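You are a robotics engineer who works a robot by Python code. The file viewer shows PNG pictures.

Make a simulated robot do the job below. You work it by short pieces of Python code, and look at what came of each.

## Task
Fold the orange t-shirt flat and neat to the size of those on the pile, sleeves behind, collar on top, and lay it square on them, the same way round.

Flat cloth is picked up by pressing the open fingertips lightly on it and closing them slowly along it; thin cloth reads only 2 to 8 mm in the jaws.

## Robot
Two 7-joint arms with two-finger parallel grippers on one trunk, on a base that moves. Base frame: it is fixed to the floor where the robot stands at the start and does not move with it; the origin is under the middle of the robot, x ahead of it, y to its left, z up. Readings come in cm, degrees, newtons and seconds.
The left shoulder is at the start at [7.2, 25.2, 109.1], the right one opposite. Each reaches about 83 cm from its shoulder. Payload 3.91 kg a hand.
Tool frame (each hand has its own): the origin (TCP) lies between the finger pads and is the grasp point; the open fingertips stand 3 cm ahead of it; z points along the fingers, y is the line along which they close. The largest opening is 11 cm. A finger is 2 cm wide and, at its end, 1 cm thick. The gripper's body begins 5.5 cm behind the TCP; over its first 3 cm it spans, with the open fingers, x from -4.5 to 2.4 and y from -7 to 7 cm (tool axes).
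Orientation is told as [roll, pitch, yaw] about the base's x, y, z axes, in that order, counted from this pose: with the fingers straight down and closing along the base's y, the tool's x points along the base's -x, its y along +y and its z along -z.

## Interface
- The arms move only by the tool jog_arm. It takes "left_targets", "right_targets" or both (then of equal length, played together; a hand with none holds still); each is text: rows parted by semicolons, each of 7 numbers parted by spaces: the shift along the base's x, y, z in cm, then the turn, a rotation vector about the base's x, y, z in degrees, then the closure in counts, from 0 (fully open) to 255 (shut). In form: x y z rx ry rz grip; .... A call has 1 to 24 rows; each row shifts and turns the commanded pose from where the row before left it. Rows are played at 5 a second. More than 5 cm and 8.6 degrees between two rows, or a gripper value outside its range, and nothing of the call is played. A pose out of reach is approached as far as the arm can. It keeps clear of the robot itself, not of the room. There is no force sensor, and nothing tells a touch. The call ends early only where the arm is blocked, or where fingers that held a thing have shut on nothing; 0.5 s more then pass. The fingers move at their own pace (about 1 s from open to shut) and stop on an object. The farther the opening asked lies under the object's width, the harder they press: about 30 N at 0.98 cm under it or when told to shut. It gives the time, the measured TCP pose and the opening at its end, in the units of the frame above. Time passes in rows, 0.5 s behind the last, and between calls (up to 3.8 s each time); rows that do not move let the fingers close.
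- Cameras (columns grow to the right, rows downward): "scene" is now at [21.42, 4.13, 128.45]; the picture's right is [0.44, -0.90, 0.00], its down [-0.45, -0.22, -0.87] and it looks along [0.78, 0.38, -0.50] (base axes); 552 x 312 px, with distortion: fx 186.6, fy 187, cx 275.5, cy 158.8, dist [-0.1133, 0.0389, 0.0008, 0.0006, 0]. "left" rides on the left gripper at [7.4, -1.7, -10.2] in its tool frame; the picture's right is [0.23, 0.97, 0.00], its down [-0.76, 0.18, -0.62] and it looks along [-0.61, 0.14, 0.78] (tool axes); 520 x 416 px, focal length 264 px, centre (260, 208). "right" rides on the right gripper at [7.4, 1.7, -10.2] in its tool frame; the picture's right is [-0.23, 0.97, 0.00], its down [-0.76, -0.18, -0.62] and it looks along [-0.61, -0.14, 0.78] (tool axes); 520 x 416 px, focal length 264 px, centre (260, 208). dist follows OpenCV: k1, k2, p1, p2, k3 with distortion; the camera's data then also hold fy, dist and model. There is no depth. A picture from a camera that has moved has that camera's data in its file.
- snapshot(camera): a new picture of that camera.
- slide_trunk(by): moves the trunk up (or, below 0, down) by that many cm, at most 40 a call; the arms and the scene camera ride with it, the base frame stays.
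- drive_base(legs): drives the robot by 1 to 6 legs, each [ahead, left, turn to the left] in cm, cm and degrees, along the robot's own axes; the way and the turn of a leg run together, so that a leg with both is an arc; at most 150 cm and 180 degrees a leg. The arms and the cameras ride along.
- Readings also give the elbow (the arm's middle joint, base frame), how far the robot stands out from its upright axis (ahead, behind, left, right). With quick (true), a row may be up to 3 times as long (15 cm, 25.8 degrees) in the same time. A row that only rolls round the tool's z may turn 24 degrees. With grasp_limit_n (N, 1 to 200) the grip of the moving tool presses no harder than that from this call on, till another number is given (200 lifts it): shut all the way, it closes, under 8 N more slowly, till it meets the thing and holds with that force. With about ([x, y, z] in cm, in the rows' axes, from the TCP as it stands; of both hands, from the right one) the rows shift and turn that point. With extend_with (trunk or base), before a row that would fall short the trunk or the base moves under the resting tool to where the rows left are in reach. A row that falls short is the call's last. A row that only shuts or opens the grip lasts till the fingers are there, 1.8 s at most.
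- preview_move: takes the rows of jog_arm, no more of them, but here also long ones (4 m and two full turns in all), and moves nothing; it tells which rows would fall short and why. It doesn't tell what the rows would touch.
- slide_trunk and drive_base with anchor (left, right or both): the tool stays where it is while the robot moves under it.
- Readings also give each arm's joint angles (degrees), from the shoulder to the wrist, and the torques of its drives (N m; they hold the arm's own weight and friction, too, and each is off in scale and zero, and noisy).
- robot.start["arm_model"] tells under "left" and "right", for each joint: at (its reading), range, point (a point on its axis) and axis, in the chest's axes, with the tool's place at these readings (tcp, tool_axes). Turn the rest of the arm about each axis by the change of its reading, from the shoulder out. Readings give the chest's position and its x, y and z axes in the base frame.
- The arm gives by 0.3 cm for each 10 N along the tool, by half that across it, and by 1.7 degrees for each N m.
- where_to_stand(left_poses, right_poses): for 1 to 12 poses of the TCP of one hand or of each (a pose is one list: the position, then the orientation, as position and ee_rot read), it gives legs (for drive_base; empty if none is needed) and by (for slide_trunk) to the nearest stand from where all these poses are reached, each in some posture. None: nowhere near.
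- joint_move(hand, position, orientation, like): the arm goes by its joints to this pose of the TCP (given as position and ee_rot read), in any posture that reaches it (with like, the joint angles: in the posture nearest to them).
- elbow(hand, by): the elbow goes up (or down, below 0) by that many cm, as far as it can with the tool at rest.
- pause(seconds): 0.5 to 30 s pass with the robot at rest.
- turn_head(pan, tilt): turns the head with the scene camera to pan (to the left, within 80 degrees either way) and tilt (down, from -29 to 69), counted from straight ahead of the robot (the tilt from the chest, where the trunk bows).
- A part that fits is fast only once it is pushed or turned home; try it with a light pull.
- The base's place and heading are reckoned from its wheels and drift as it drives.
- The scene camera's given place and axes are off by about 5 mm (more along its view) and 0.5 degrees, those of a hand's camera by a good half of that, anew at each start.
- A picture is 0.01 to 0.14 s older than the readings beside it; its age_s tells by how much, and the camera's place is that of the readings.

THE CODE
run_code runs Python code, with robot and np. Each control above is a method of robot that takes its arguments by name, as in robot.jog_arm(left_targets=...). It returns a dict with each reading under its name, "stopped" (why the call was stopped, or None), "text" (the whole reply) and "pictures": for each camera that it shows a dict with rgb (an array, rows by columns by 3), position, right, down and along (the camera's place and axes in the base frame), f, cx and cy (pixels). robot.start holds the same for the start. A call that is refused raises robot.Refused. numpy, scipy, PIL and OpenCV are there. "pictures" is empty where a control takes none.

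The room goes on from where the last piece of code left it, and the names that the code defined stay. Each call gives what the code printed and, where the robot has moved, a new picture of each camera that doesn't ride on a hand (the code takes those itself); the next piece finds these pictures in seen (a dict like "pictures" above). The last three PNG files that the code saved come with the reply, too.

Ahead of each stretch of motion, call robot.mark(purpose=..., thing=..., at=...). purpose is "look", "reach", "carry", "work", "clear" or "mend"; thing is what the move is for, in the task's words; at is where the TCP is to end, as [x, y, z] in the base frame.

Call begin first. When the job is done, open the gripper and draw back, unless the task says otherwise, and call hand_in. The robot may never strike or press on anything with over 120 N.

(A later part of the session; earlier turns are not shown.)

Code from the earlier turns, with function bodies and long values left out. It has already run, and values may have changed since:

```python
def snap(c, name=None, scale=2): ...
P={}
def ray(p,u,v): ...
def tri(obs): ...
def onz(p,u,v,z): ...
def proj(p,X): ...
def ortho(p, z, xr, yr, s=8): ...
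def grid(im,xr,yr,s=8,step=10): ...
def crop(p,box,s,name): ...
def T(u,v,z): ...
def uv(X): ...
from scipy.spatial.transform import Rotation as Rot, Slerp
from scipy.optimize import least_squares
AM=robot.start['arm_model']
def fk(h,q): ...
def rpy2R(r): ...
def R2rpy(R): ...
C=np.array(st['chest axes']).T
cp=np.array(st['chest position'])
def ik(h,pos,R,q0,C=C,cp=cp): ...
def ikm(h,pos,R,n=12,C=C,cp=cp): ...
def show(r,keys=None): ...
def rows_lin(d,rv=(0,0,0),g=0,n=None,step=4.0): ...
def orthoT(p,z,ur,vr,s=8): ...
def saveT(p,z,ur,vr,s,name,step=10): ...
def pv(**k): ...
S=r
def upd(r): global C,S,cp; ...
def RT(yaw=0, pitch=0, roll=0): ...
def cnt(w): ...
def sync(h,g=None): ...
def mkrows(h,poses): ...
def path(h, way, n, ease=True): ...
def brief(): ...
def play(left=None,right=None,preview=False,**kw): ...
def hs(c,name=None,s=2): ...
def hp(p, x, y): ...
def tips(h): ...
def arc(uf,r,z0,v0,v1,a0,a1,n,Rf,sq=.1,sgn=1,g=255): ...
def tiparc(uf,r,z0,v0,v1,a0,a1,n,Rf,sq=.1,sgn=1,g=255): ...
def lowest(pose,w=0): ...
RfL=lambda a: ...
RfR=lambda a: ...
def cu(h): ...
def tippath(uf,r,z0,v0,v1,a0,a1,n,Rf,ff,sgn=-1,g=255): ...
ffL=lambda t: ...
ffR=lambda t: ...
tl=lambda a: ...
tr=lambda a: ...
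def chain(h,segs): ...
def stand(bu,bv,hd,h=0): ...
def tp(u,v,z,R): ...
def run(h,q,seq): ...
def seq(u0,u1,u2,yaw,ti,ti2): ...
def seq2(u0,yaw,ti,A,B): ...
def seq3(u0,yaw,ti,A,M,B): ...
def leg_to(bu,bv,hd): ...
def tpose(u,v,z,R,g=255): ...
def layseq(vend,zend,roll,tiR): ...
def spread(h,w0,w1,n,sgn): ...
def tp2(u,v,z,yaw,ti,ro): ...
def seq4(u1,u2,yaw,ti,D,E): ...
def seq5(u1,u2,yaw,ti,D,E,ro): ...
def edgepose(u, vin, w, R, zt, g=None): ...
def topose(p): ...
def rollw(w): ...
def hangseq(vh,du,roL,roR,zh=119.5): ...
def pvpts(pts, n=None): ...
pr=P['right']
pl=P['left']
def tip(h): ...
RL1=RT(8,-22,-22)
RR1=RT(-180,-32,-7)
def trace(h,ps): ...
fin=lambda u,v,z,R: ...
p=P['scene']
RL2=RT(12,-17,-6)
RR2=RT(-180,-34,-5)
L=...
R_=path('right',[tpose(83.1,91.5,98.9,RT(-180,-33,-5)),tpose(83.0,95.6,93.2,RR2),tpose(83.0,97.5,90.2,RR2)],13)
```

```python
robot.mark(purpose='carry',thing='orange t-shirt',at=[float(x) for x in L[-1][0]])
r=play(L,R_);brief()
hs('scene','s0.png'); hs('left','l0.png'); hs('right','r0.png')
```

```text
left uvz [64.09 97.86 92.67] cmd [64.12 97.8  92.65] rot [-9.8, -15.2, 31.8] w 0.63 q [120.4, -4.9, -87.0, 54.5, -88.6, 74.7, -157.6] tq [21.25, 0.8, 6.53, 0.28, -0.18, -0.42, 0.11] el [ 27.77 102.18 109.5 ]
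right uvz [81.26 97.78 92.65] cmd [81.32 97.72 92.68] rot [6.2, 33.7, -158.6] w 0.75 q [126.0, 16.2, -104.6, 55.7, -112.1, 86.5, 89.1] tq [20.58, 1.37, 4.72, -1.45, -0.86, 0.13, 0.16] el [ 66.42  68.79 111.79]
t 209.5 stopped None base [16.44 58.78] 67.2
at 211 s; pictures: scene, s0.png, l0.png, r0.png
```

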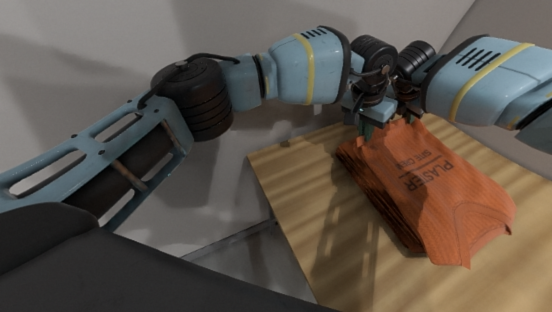

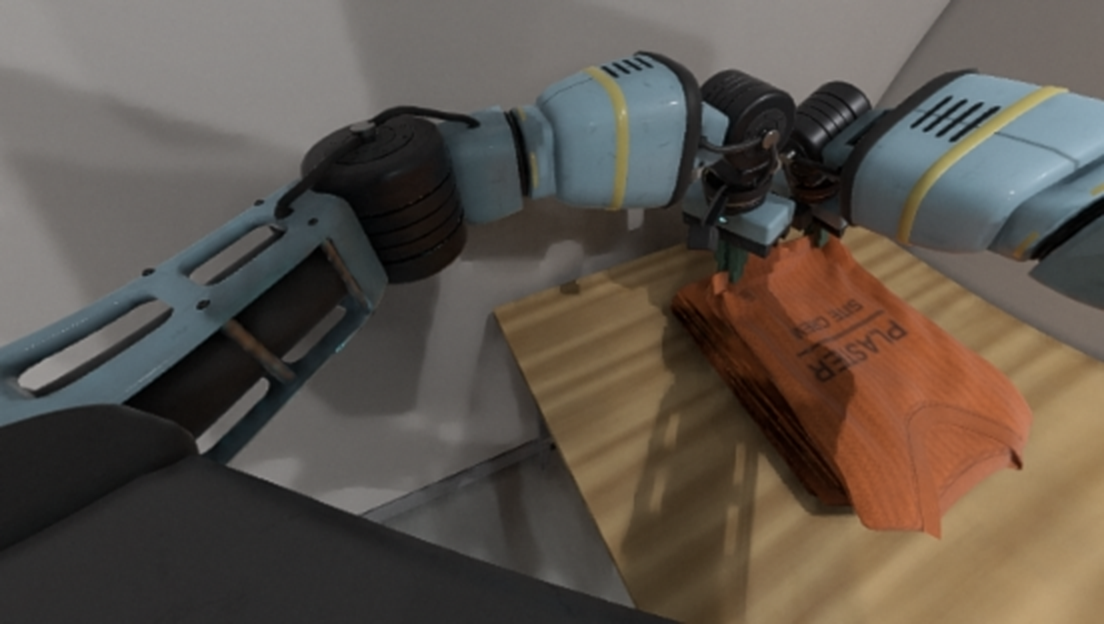

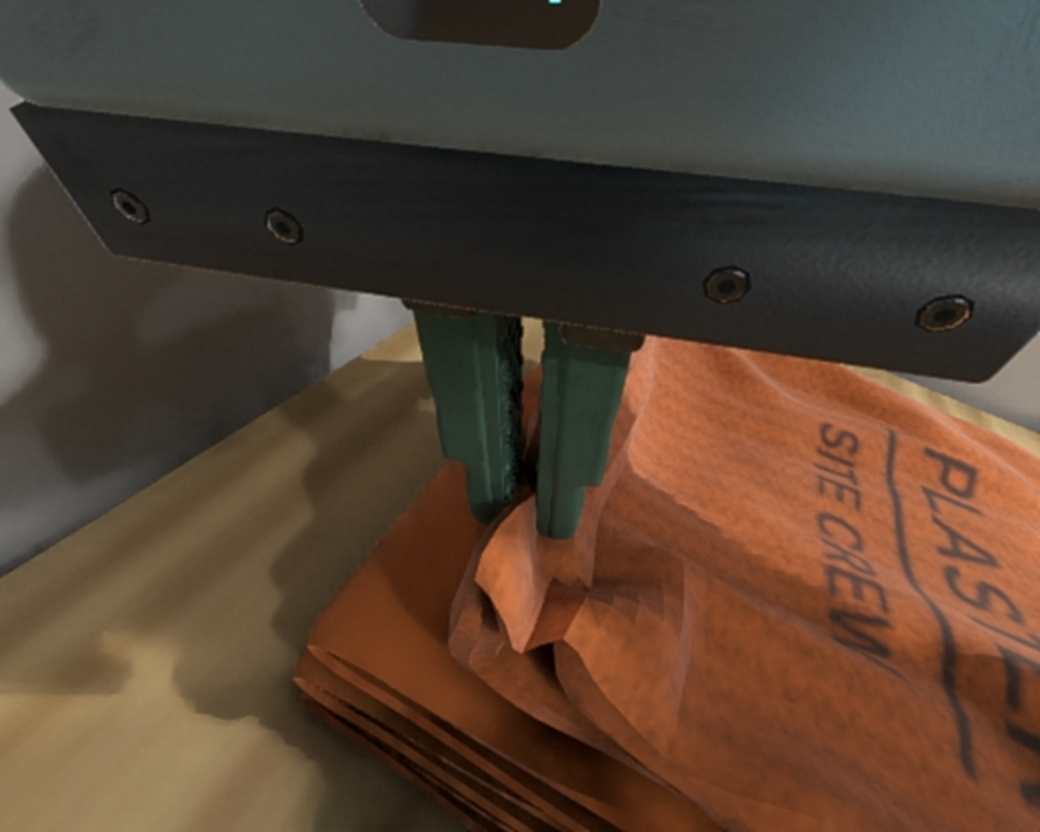

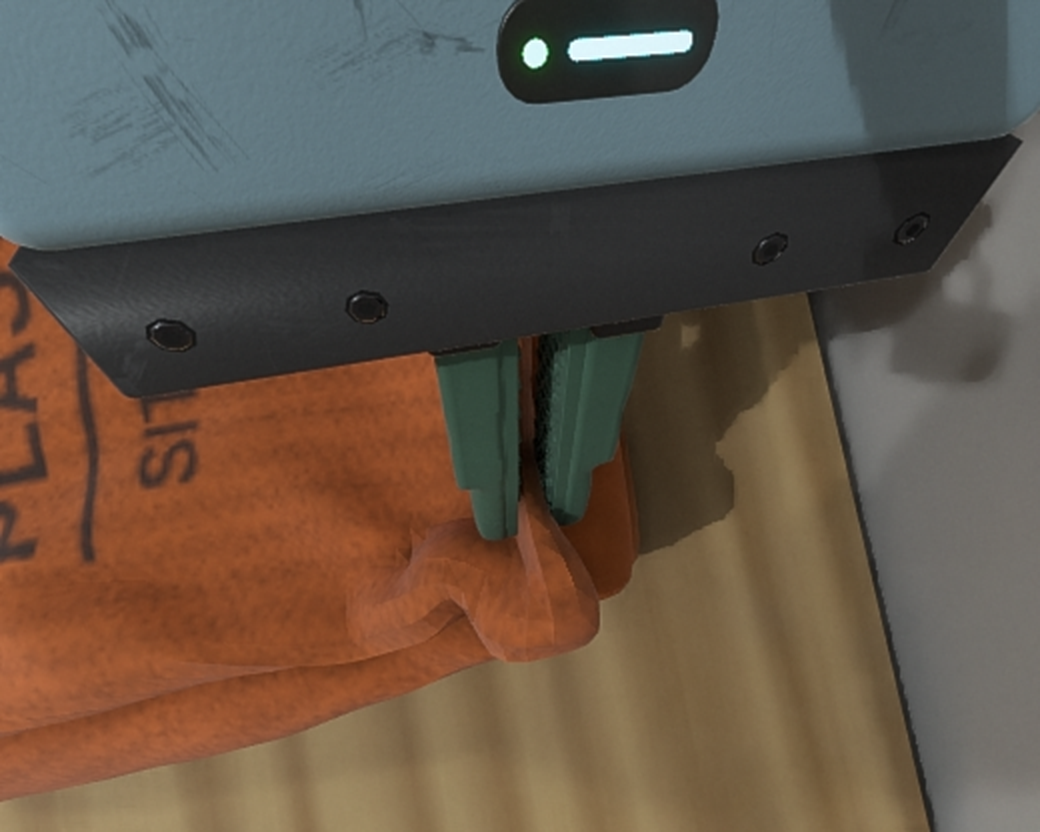

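```python
Pold=dict(scene=p,left=pl,right=pr)
p=P['scene'];pr=P['right'];pl=P['left']
crop(p,(320,100,540,290),6,'c.png')
saveT(p,87,(50,100),(52,112),16,'t.png',5)
saveT(pr,87,(70,100),(75,112),24,'t2.png',5)
```

```text
at 211 s; pictures: c.png, t.png, t2.png
```

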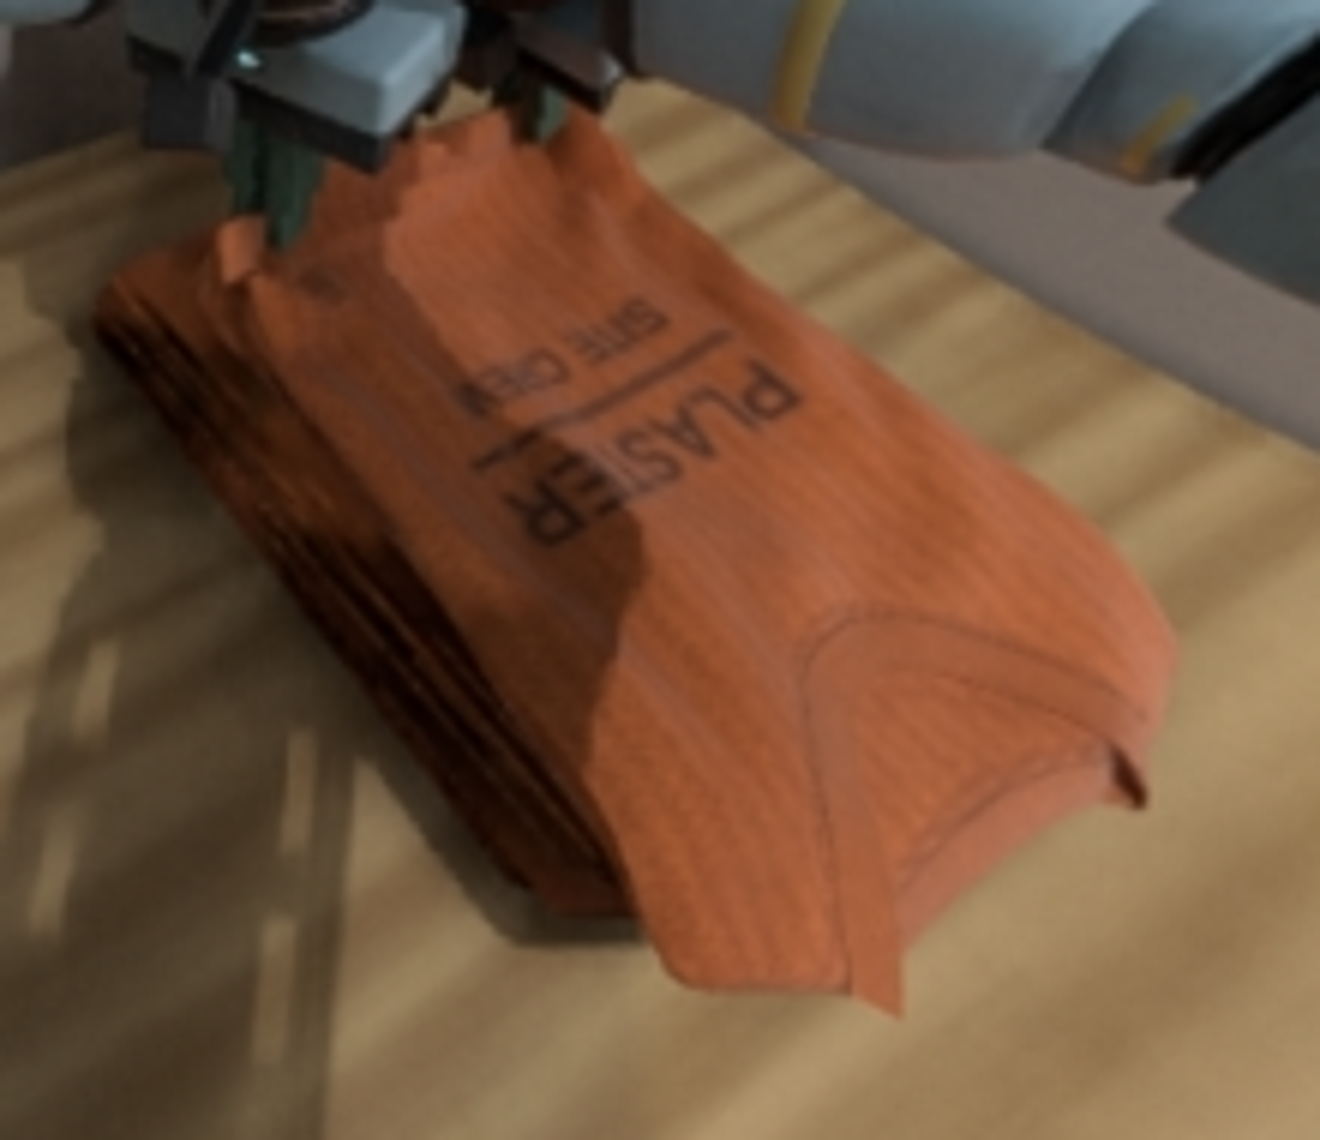

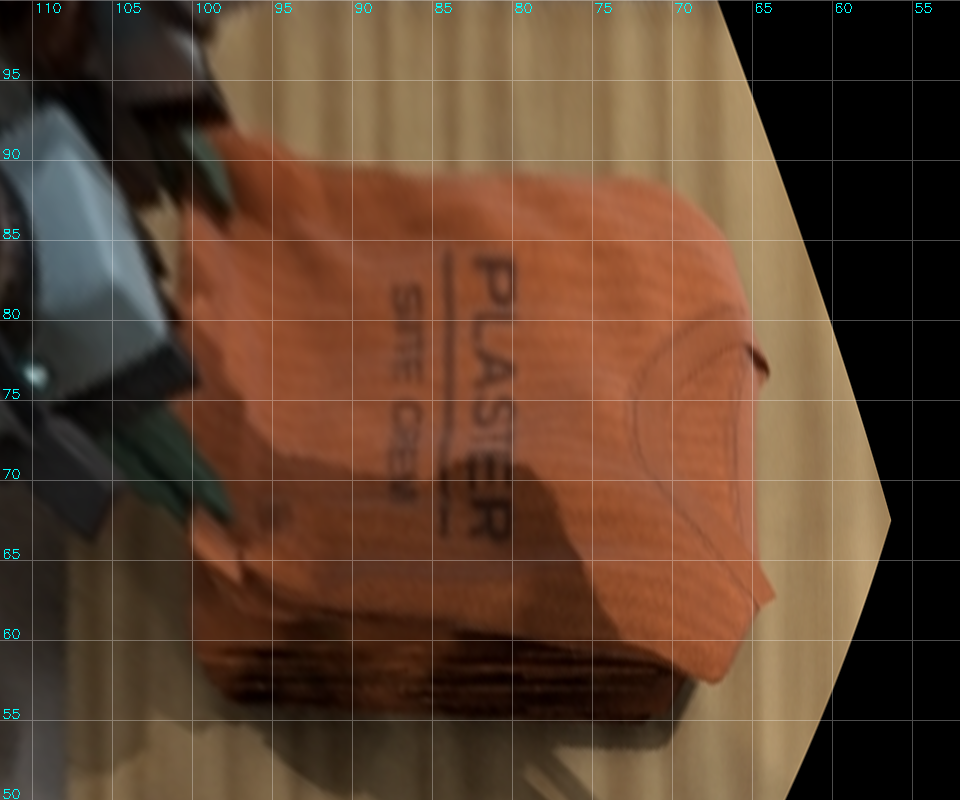

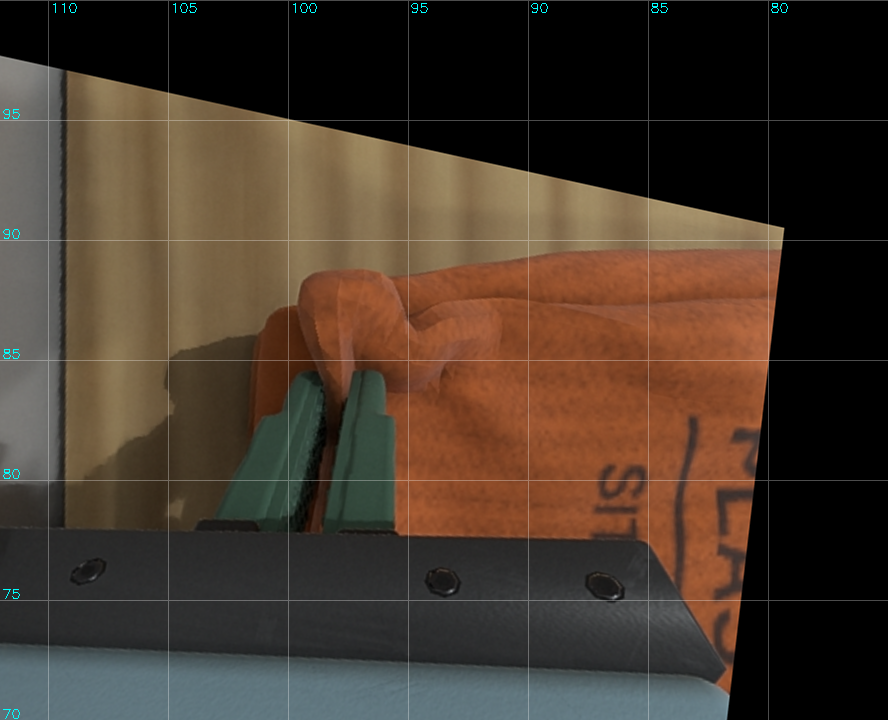

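```python
saveT(pl,86.5,(55,85),(75,110),26,'t.png',5)
saveT(Pold['left'],85.5,(55,95),(65,110),20,'t2.png',5)
obs={'line near end':[(p,320+470/6,100+467/6),(pl,*hp(pl,972,777))],'line far end':[(p,320+733/6,100+334/6),(pl,*hp(pl,890,430)),(pr,*hp(pr,88,560))]}
for k,o in obs.items():
    x,e=tri([(a,b-(.5 if a is p else 0),c-(.5 if a is p else 0)) for a,b,c in o]);print(k,uv(x),e)
```

```text
line near end [64.95 84.12 88.24] [0.14, 0.14]
line far end [82.61 83.67 87.97] [0.22, 0.13, 0.14]
at 211 s; pictures: t.png, t2.png
```

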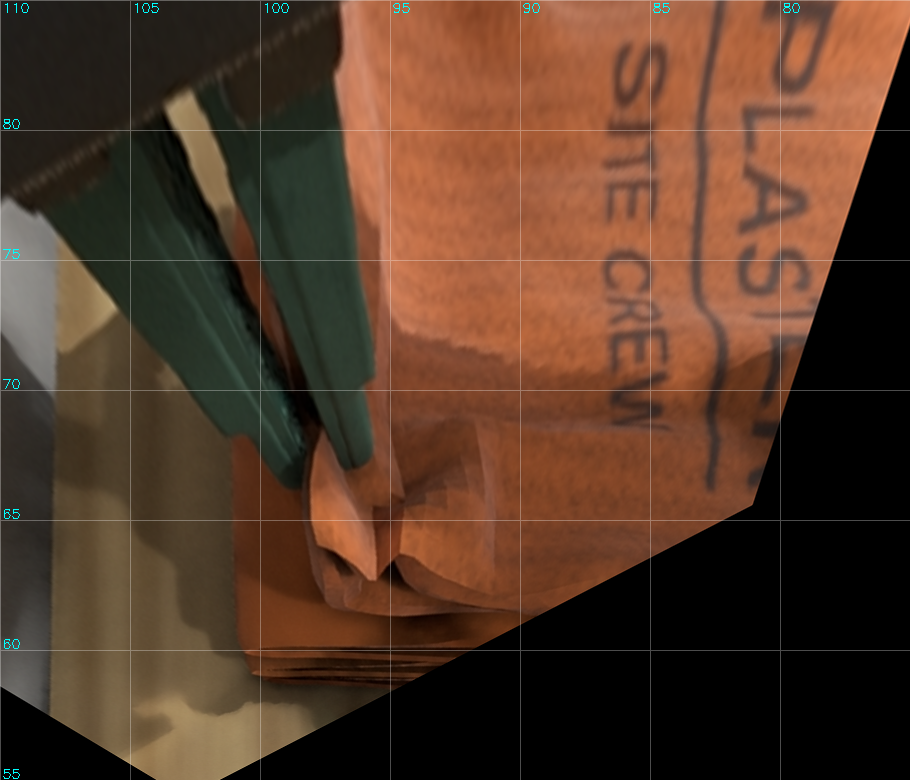

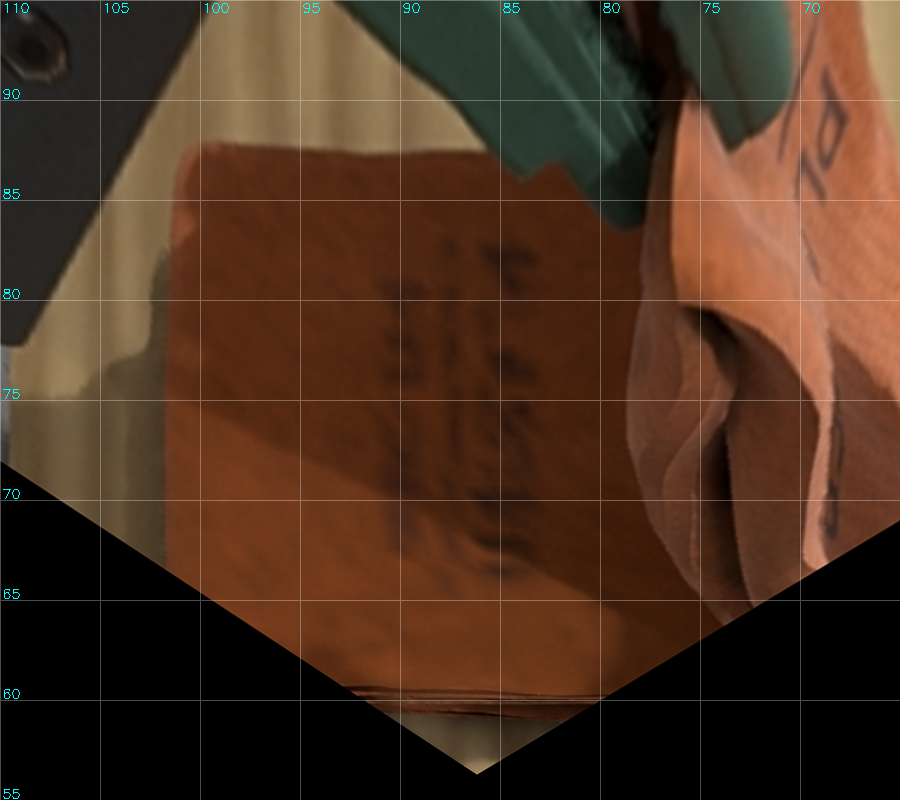

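```python
RL3=RT(12,-18,-8);RR3=RT(-180,-35,-6)
L=path('left',[tpose(64.3,100.3,89.0,RL3)],5)
R_=path('right',[tpose(82.4,100.8,89.4,RR3)],5)
print(play(L,R_,preview=True));trace('left',L[-1:]);trace('right',R_[-1:])
robot.mark(purpose='carry',thing='orange t-shirt',at=[float(x) for x in L[-1][0]])
r=play(L,R_);brief()
hs('scene','s0.png'); hs('left','l0.png'); hs('right','r0.png')
crop(P['scene'],(320,100,540,290),6,'c.png')
```

```text
every row is in reach
l tip [ 64.3 100.3  89. ] [ 119.   -2.  -86.   54.  -88.   74. -161.] 0.0 el [ 27. 103. 109.] wr [ 58. 103. 110.] low 95.0
r tip [ 82.4 100.8  89.4] [ 124.    7. -105.   41. -112.   85.   84.] 0.0 el [ 63.  73. 110.] wr [ 70. 103. 107.] low 93.0
left uvz [ 63.39 100.73  91.78] cmd [ 63.37 100.7   91.83] rot [-11.7, -15.6, 32.6] w 0.63 q [118.9, -2.1, -86.1, 53.4, -87.7, 73.8, -161.4] tq [22.39, 0.32, 6.9, 0.08, -0.02, -0.26, 0.05] el [ 26.71 103.5  108.72]
right uvz [ 80.65 101.09  91.82] cmd [ 80.68 101.06  91.84] rot [6.9, 34.8, -158.3] w 0.75 q [123.5, 7.1, -104.8, 41.5, -112.6, 84.7, 84.7] tq [20.7, 1.31, 4.01, -1.24, -0.87, -0.09, 0.18] el [ 62.86  72.77 110.39]
t 216.6 stopped None base [16.44 58.77] 67.2
at 217 s; pictures: scene, l0.png, r0.png, c.png
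```

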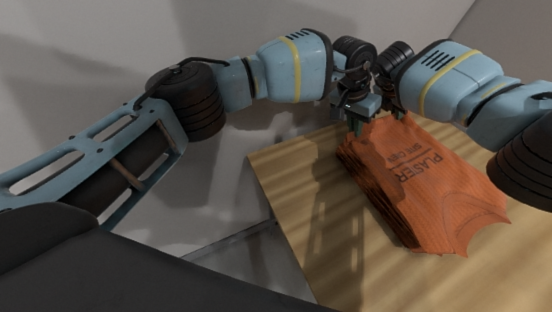

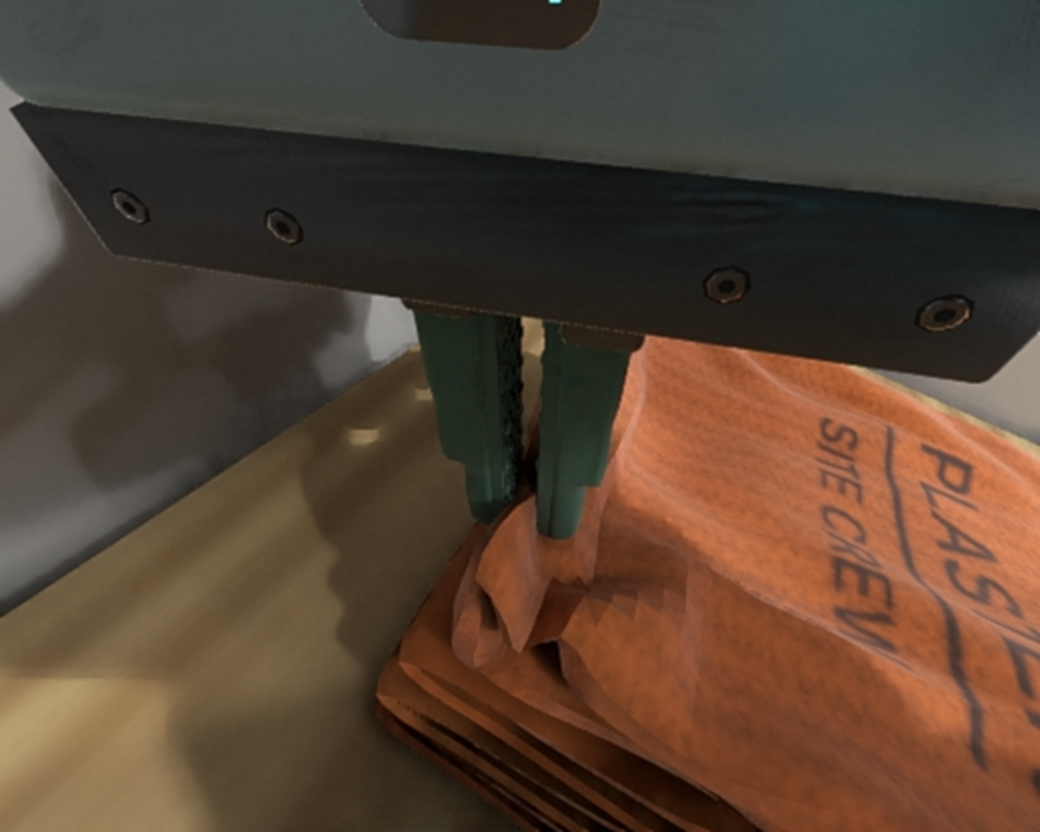

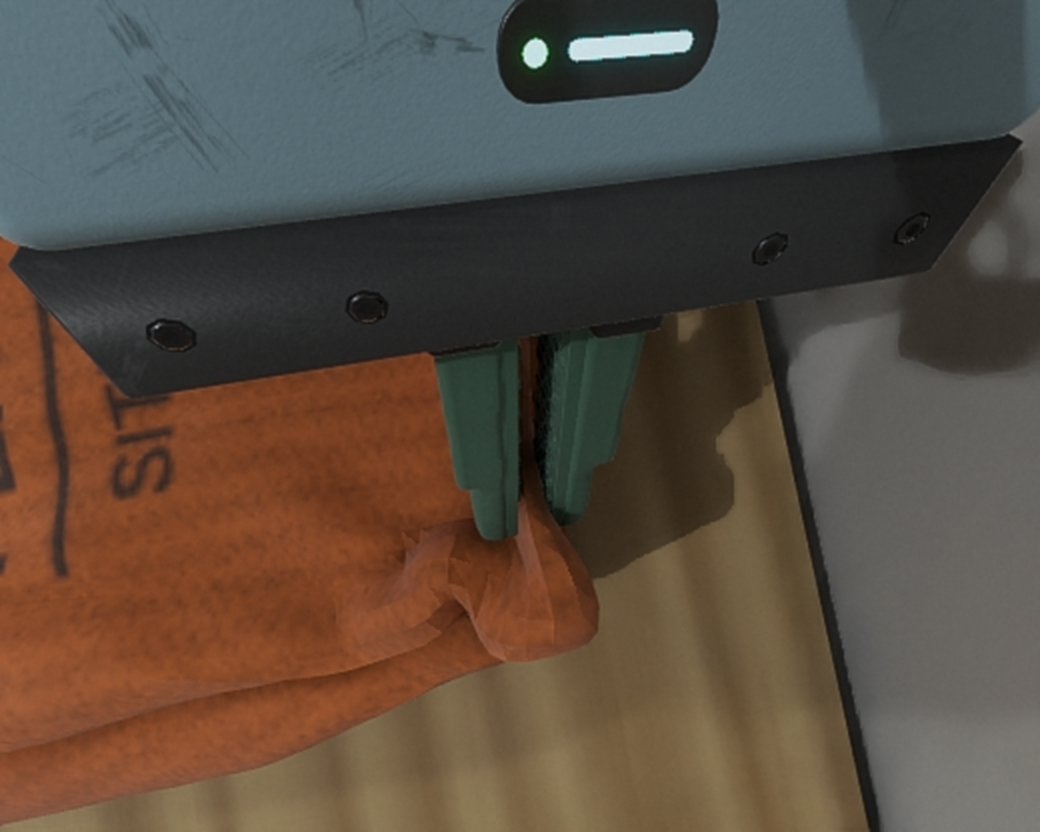

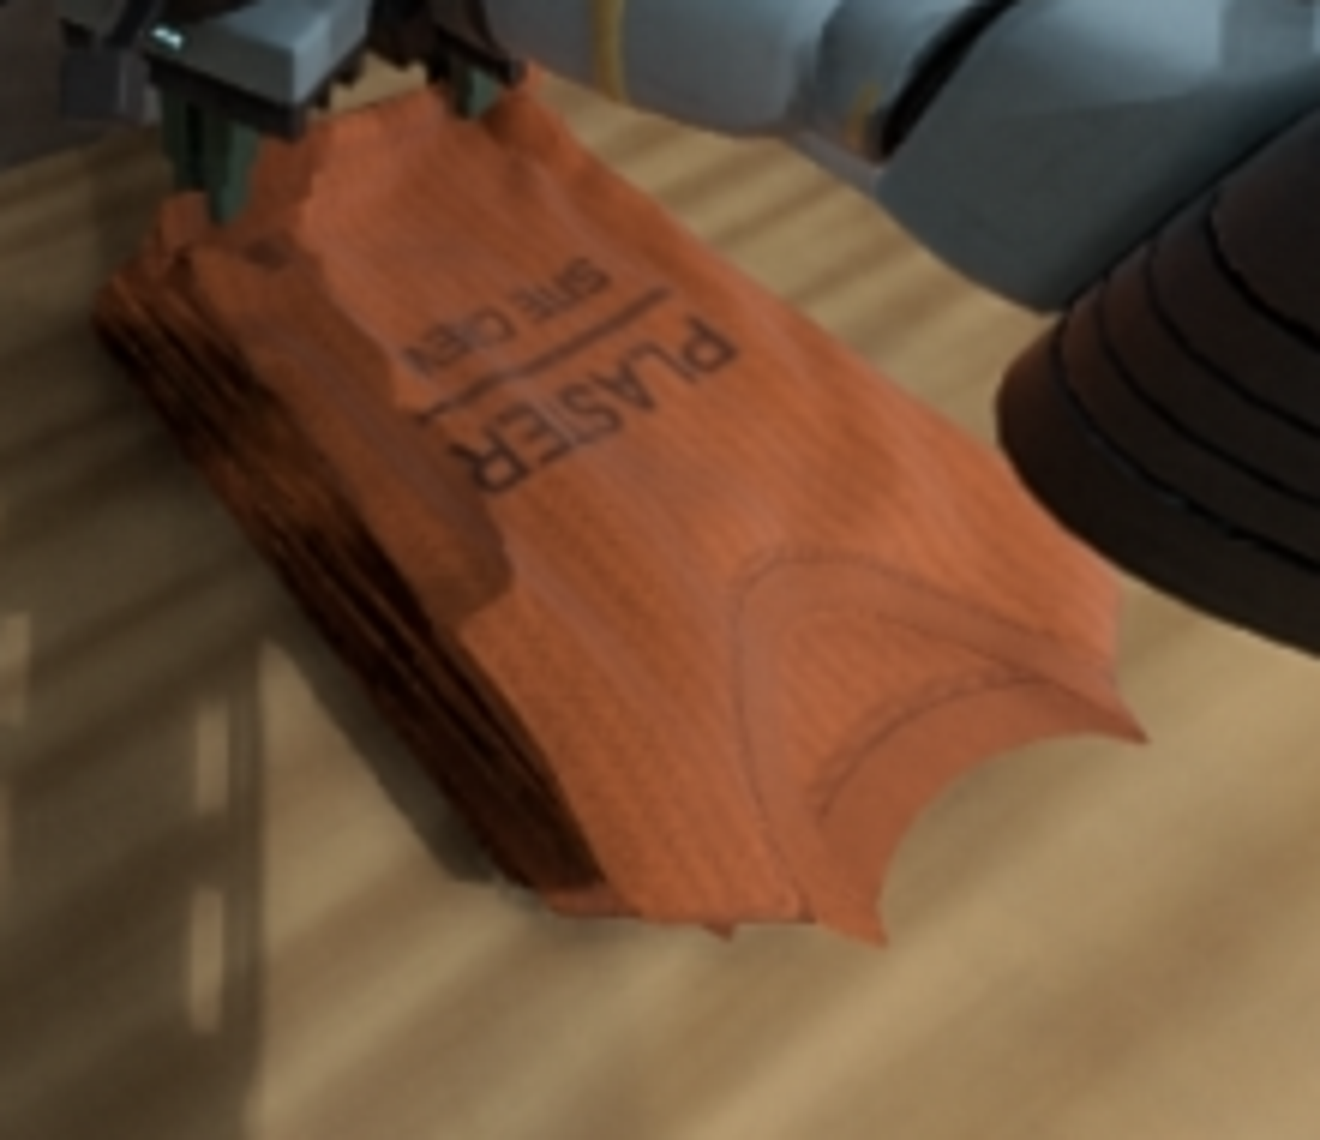

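```python
p=P['scene'];pr=P['right'];pl=P['left']
cz=lambda x,y:(320+x/6-.5,100+y/6-.5)
for nm,xy,zs in [('near neck',(886,947),(86,87.5)),('far neck',(1150,742),(86,87.5)),('near sh',(632,915),(86,87.5)),('far sh',(1120,590),(86,87.5)),('pile low sh',(552,912),(81,83)),('pile low neck',(730,940),(81,83)),('seam',(765,560),(87.5,))]:
    print(nm,[uv(onz(p,*cz(*xy),z)) for z in zs])
for k,o in {'line near end':[(p,*cz(412,420)),(pl,*hp(pl,980,757))],'line far end':[(p,*cz(668,293)),(pl,*hp(pl,887,426)),(pr,*hp(pr,61,576))]}.items():
    x,e=tri(o);print(k,uv(x),e)
saveT(p,87.5,(50,100),(52,112),16,'t.png',5)
saveT(pr,86.5,(70,100),(78,112),24,'t2.png',5)
saveT(pl,86.5,(55,85),(78,112),24,'t3.png',5)
```

```text
near neck [array([65.35, 64.59, 86.  ]), array([63.93, 65.03, 87.5 ])]
far neck [array([81.04, 64.75, 86.  ]), array([79.02, 65.18, 87.5 ])]
near sh [array([58.46, 69.04, 86.  ]), array([57.31, 69.31, 87.5 ])]
far sh [array([87.39, 68.41, 86.  ]), array([85.13, 68.71, 87.5 ])]
pile low sh [array([59.59, 69.69, 81.  ]), array([58.17, 69.98, 83.  ])]
pile low neck [array([64.97, 65.85, 81.  ]), array([63.31, 66.31, 83.  ])]
seam [array([73.71, 75.57, 87.5 ])]
line near end [64.62 86.95 88.23] [0.04, 0.04]
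line far end [82.26 86.7  87.88] [0.13, 0.13, 0.08]
at 217 s; pictures: t.png, t2.png, t3.png
```

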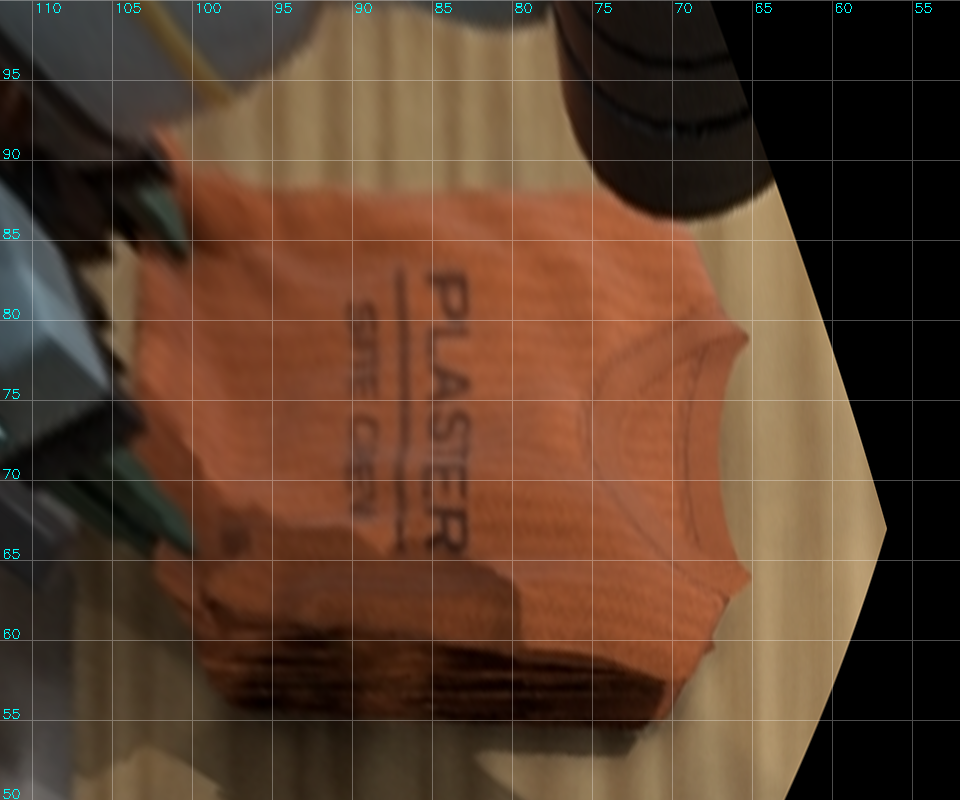

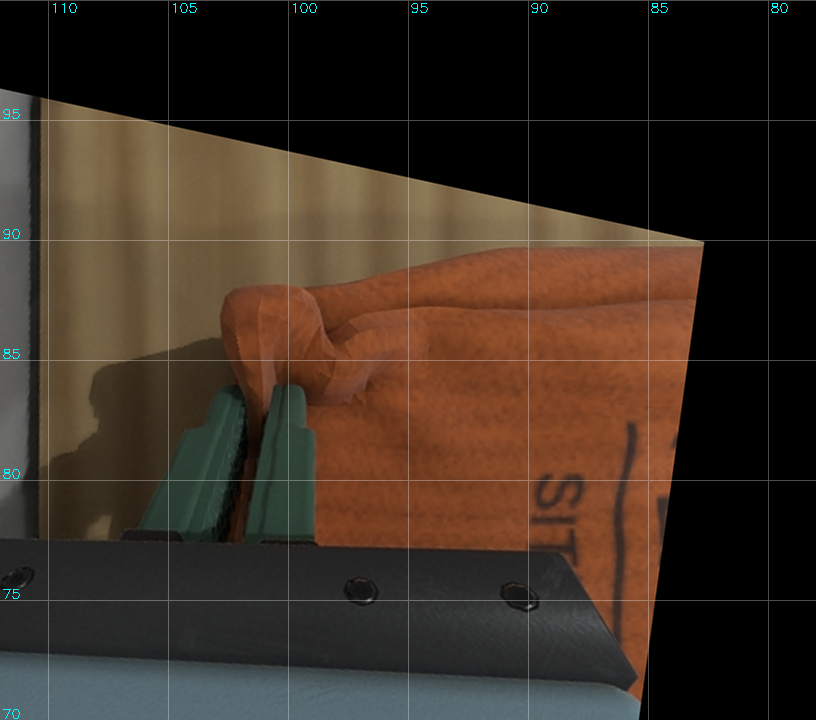

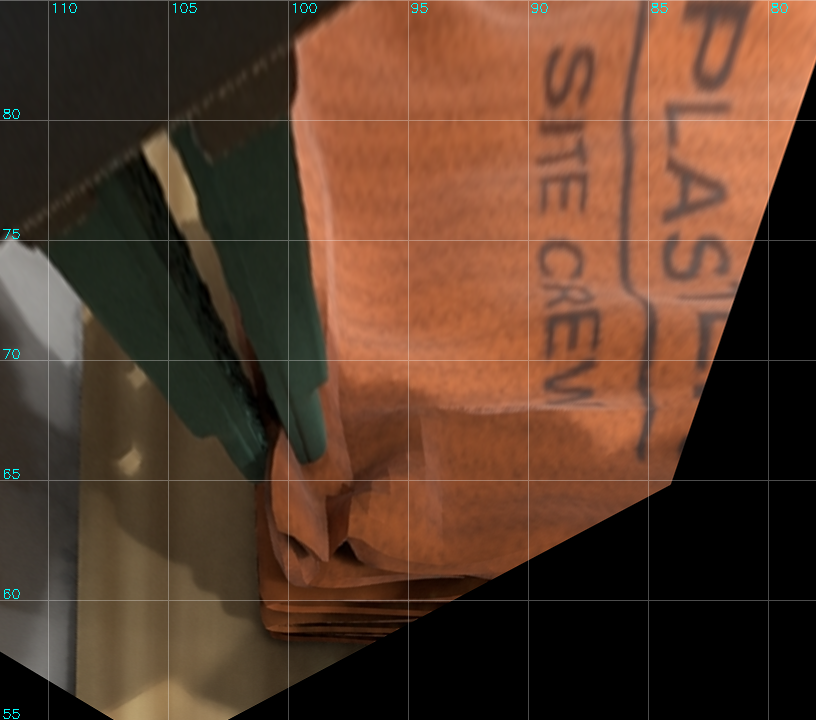

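```python
g=cnt(3.4)
L=path('left',[tpose(64.1,100.9,88.7,RL3,cnt(1.8)),tpose(64.1,101.5,88.9,RL3,g)],4,ease=False)
R_=path('right',[tpose(82.1,101.3,89.1,RR3,cnt(1.8)),tpose(82.1,101.9,89.3,RR3,g)],4,ease=False)
print([round(x[2]) for x in L])
print(play(L,R_,preview=True));trace('left',L[-1:]);trace('right',R_[-1:])
robot.mark(purpose='clear',thing='orange t-shirt',at=[float(x) for x in L[-1][0]])
r=play(L,R_);brief()
hs('scene','s0.png'); hs('left','l0.png'); hs('right','r0.png')
crop(P['scene'],(320,100,540,290),6,'c.png')
```

```text
[235, 215, 195, 176]
every row is in reach
l tip [ 64.1 101.5  88.9] [ 119.   -2.  -86.   52.  -87.   74. -163.] 0.0 el [ 26. 104. 109.] wr [ 57. 104. 110.] low 94.9
r tip [ 82.1 101.9  89.3] [ 123.    3. -105.   35. -112.   84.   82.] 0.0 el [ 61.  74. 110.] wr [ 69. 104. 107.] low 92.9
left uvz [ 63.15 101.96  91.72] cmd [ 63.17 101.9   91.73] rot [-11.9, -15.5, 32.7] w 3.45 q [118.7, -1.6, -85.8, 52.0, -87.3, 74.0, -163.4] tq [22.69, -0.59, 6.78, 0.86, 0.06, -0.49, 0.13] el [ 26.46 103.66 108.61]
right uvz [ 80.37 102.23  91.75] cmd [ 80.38 102.16  91.74] rot [7.2, 34.6, -158.2] w 3.39 q [122.6, 3.0, -104.5, 34.1, -112.2, 83.9, 81.6] tq [20.77, 1.15, 3.17, -1.27, -0.74, -0.02, 0.18] el [ 61.04  74.29 109.79]
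t 218.1 stopped None base [16.44 58.77] 67.2
at 218 s; pictures: scene, l0.png, r0.png, c.png
```

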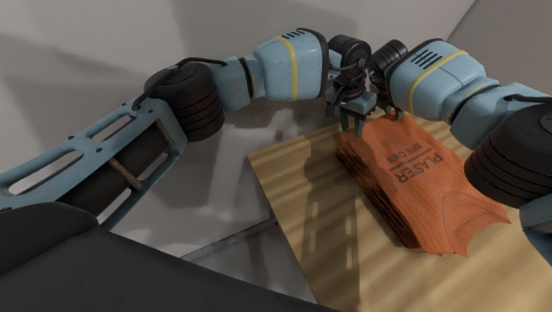

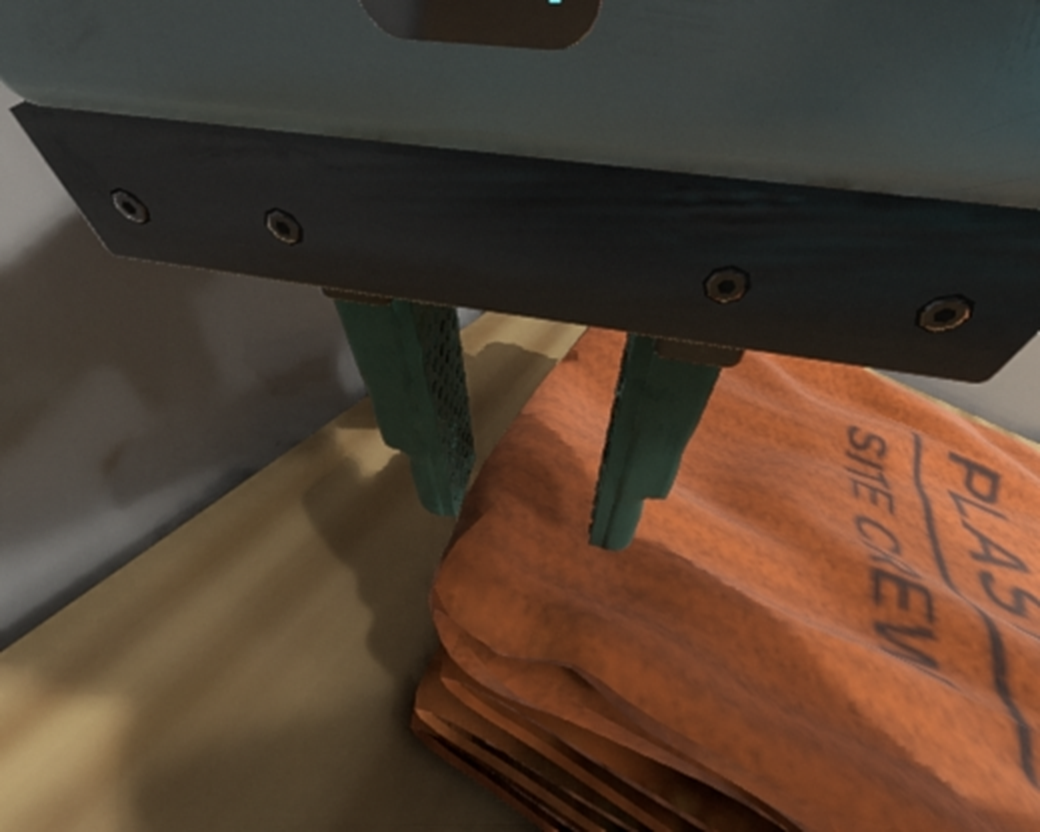

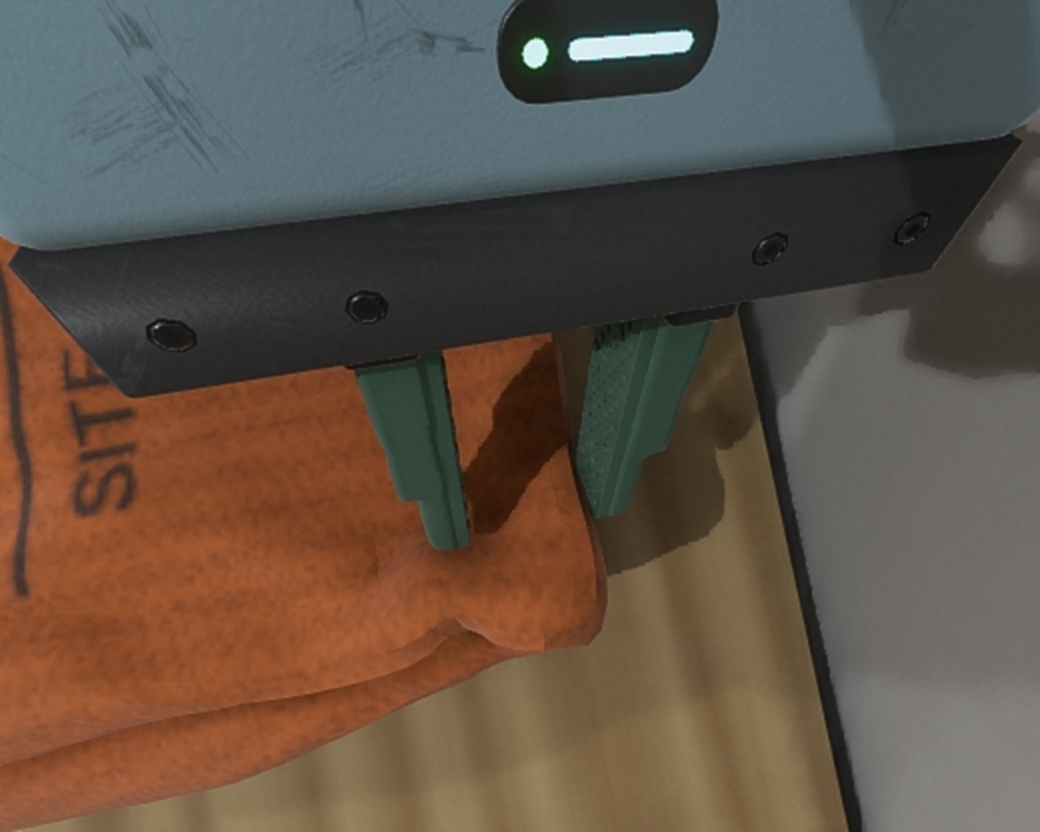

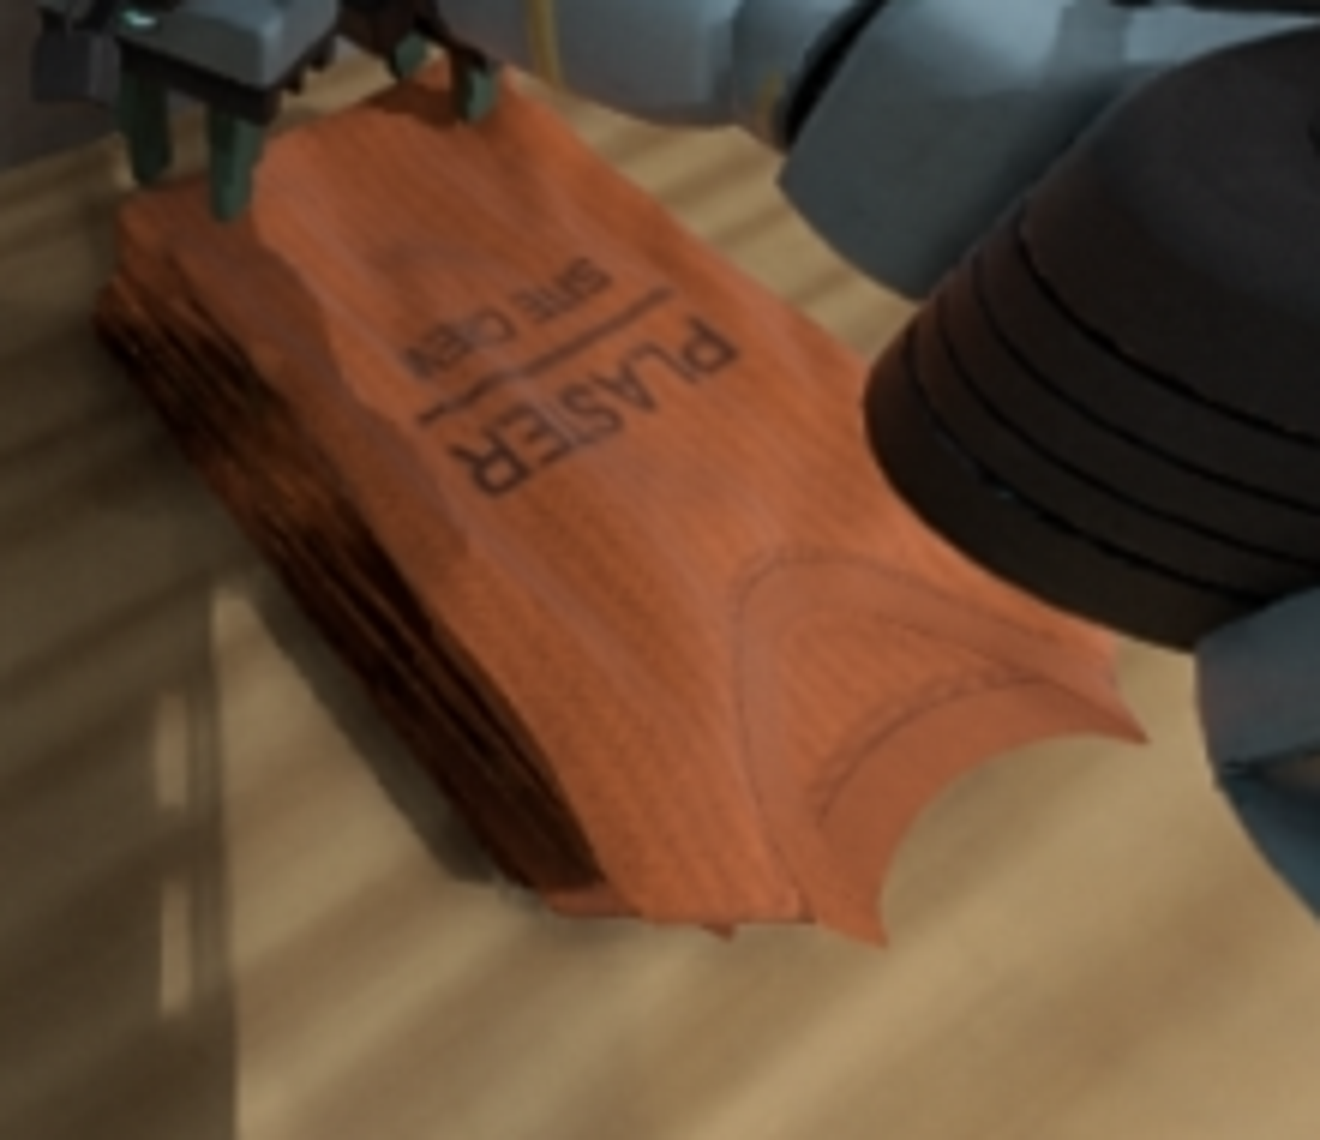

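```python
g=cnt(3.4)
L=path('left',[tpose(63.8,101.2,92,RL3,g),tpose(62,94,99,RT(12,-15,-12),60),tpose(61,86,104,RT(12,-14,-16),0)],10)
R_=path('right',[tpose(82.1,101.5,92.4,RR3,g),tpose(83.5,94,99,RT(-180,-32,-3),60),tpose(85,86,104,RT(-180,-30,0),0)],10)
print(play(L,R_,preview=True));trace('left',L[1::2]);trace('right',R_[1::2])
```

```text
every row is in reach
l tip [ 63.7 100.9  92.3] [ 122.   -1.  -84.   54.  -86.   77. -161.] 0.0 el [ 26. 104. 110.] wr [ 57. 104. 113.] low 98.2
l tip [62.8 97.4 95.7] [ 125.   -1.  -83.   59.  -83.   80. -156.] 0.0 el [ 26. 104. 112.] wr [ 57. 101. 117.] low 101.6
l tip [61.9 93.3 99.4] [ 128.   -2.  -81.   62.  -80.   84. -150.] 0.0 el [ 27. 103. 114.] wr [ 56.  98. 120.] low 105.1
l tip [ 61.4  89.1 102.1] [ 130.   -4.  -79.   65.  -78.   85. -145.] 0.0 el [ 27. 102. 115.] wr [ 56.  94. 123.] low 107.6
l tip [ 61.  86. 104.] [ 131.   -6.  -77.   66.  -76.   86. -141.] 0.0 el [ 28. 101. 116.] wr [ 56.  92. 124.] low 109.3
r tip [ 82.2 101.1  92.7] [ 126.    6. -104.   40. -111.   87.   82.] 0.0 el [ 62.  73. 112.] wr [ 70. 103. 111.] low 96.4
r tip [82.9 97.4 96. ] [ 131.   17. -102.   56. -110.   90.   86.] 0.0 el [ 66.  68. 115.] wr [ 71.  99. 114.] low 100.1
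r tip [83.6 93.2 99.5] [ 135.   26. -101.   68. -108.   93.   88.] 0.0 el [ 69.  63. 117.] wr [ 72.  94. 118.] low 104.0
r tip [ 84.4  89.  102.1] [ 138.   34.  -99.   76. -107.   95.   88.] 0.0 el [ 71.  59. 118.] wr [ 73.  89. 121.] low 107.0
r tip [ 85.  86. 104.] [ 141.   40.  -98.   81. -105.   96.   87.] 0.0 el [ 71.  56. 118.] wr [ 74.  86. 123.] low 109.1
at 218 s; pictures: scene
```

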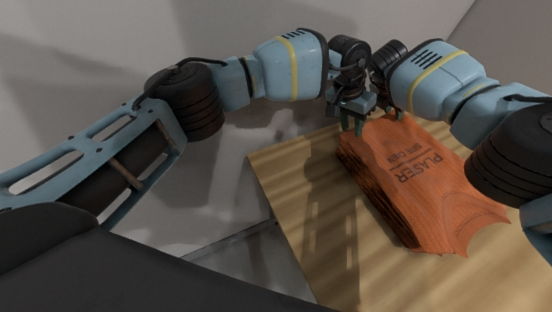

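```python
L=path('left',[tpose(63.8,101.2,92,RL3,g),tpose(62,94,99,RT(12,-12,-10),60),tpose(60,86,104,RT(10,-7,-10),0)],10)
print(play(L,R_,preview=True));trace('left',L[1::2])
robot.mark(purpose='clear',thing='orange t-shirt',at=[float(x) for x in L[-1][0]])
r=play(L,R_);brief()
hs('scene','s0.png'); hs('left','l0.png'); hs('right','r0.png')
crop(P['scene'],(320,100,540,290),6,'c.png')
```

```text
every row is in reach
l tip [ 63.7 100.8  92.3] [ 122.   -1.  -84.   54.  -86.   77. -161.] 0.0 el [ 26. 104. 110.] wr [ 57. 104. 113.] low 98.3
l tip [62.8 97.3 95.8] [ 125.   -2.  -83.   57.  -83.   82. -156.] 0.0 el [ 27. 103. 112.] wr [ 57. 101. 117.] low 102.0
l tip [61.8 93.2 99.5] [ 129.   -5.  -82.   58.  -80.   87. -152.] 0.0 el [ 28. 102. 115.] wr [ 57.  97. 121.] low 105.9
l tip [ 60.8  89.  102.1] [ 132.   -8.  -80.   60.  -78.   91. -148.] 0.0 el [ 28. 100. 116.] wr [ 57.  93. 124.] low 108.7
l tip [ 60.  86. 104.] [ 134.  -10.  -79.   60.  -76.   94. -145.] 0.0 el [ 29.  99. 118.] wr [ 57.  90. 125.] low 110.8
left uvz [ 59.63  86.55 106.96] cmd [ 59.63  86.52 106.93] rot [-11.0, -5.0, 29.2] w 10.98 q [134.2, -10.3, -78.6, 60.3, -76.0, 93.9, -144.6] tq [19.09, 2.89, 7.35, -0.46, 0.15, -0.3, 0.13] el [ 28.91  98.89 117.49]
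right uvz [ 83.51  85.99 106.61] cmd [ 83.5  86.  106.6] rot [-0.1, 30.1, -162.1] w 10.98 q [141.6, 39.6, -99.7, 81.3, -104.8, 95.7, 87.2] tq [16.53, -2.06, 6.67, -1.73, -0.62, 0.02, 0.13] el [ 71.41  55.54 118.8 ]
t 220.7 stopped None base [16.44 58.77] 67.2
at 221 s; pictures: scene, l0.png, r0.png, c.png
```

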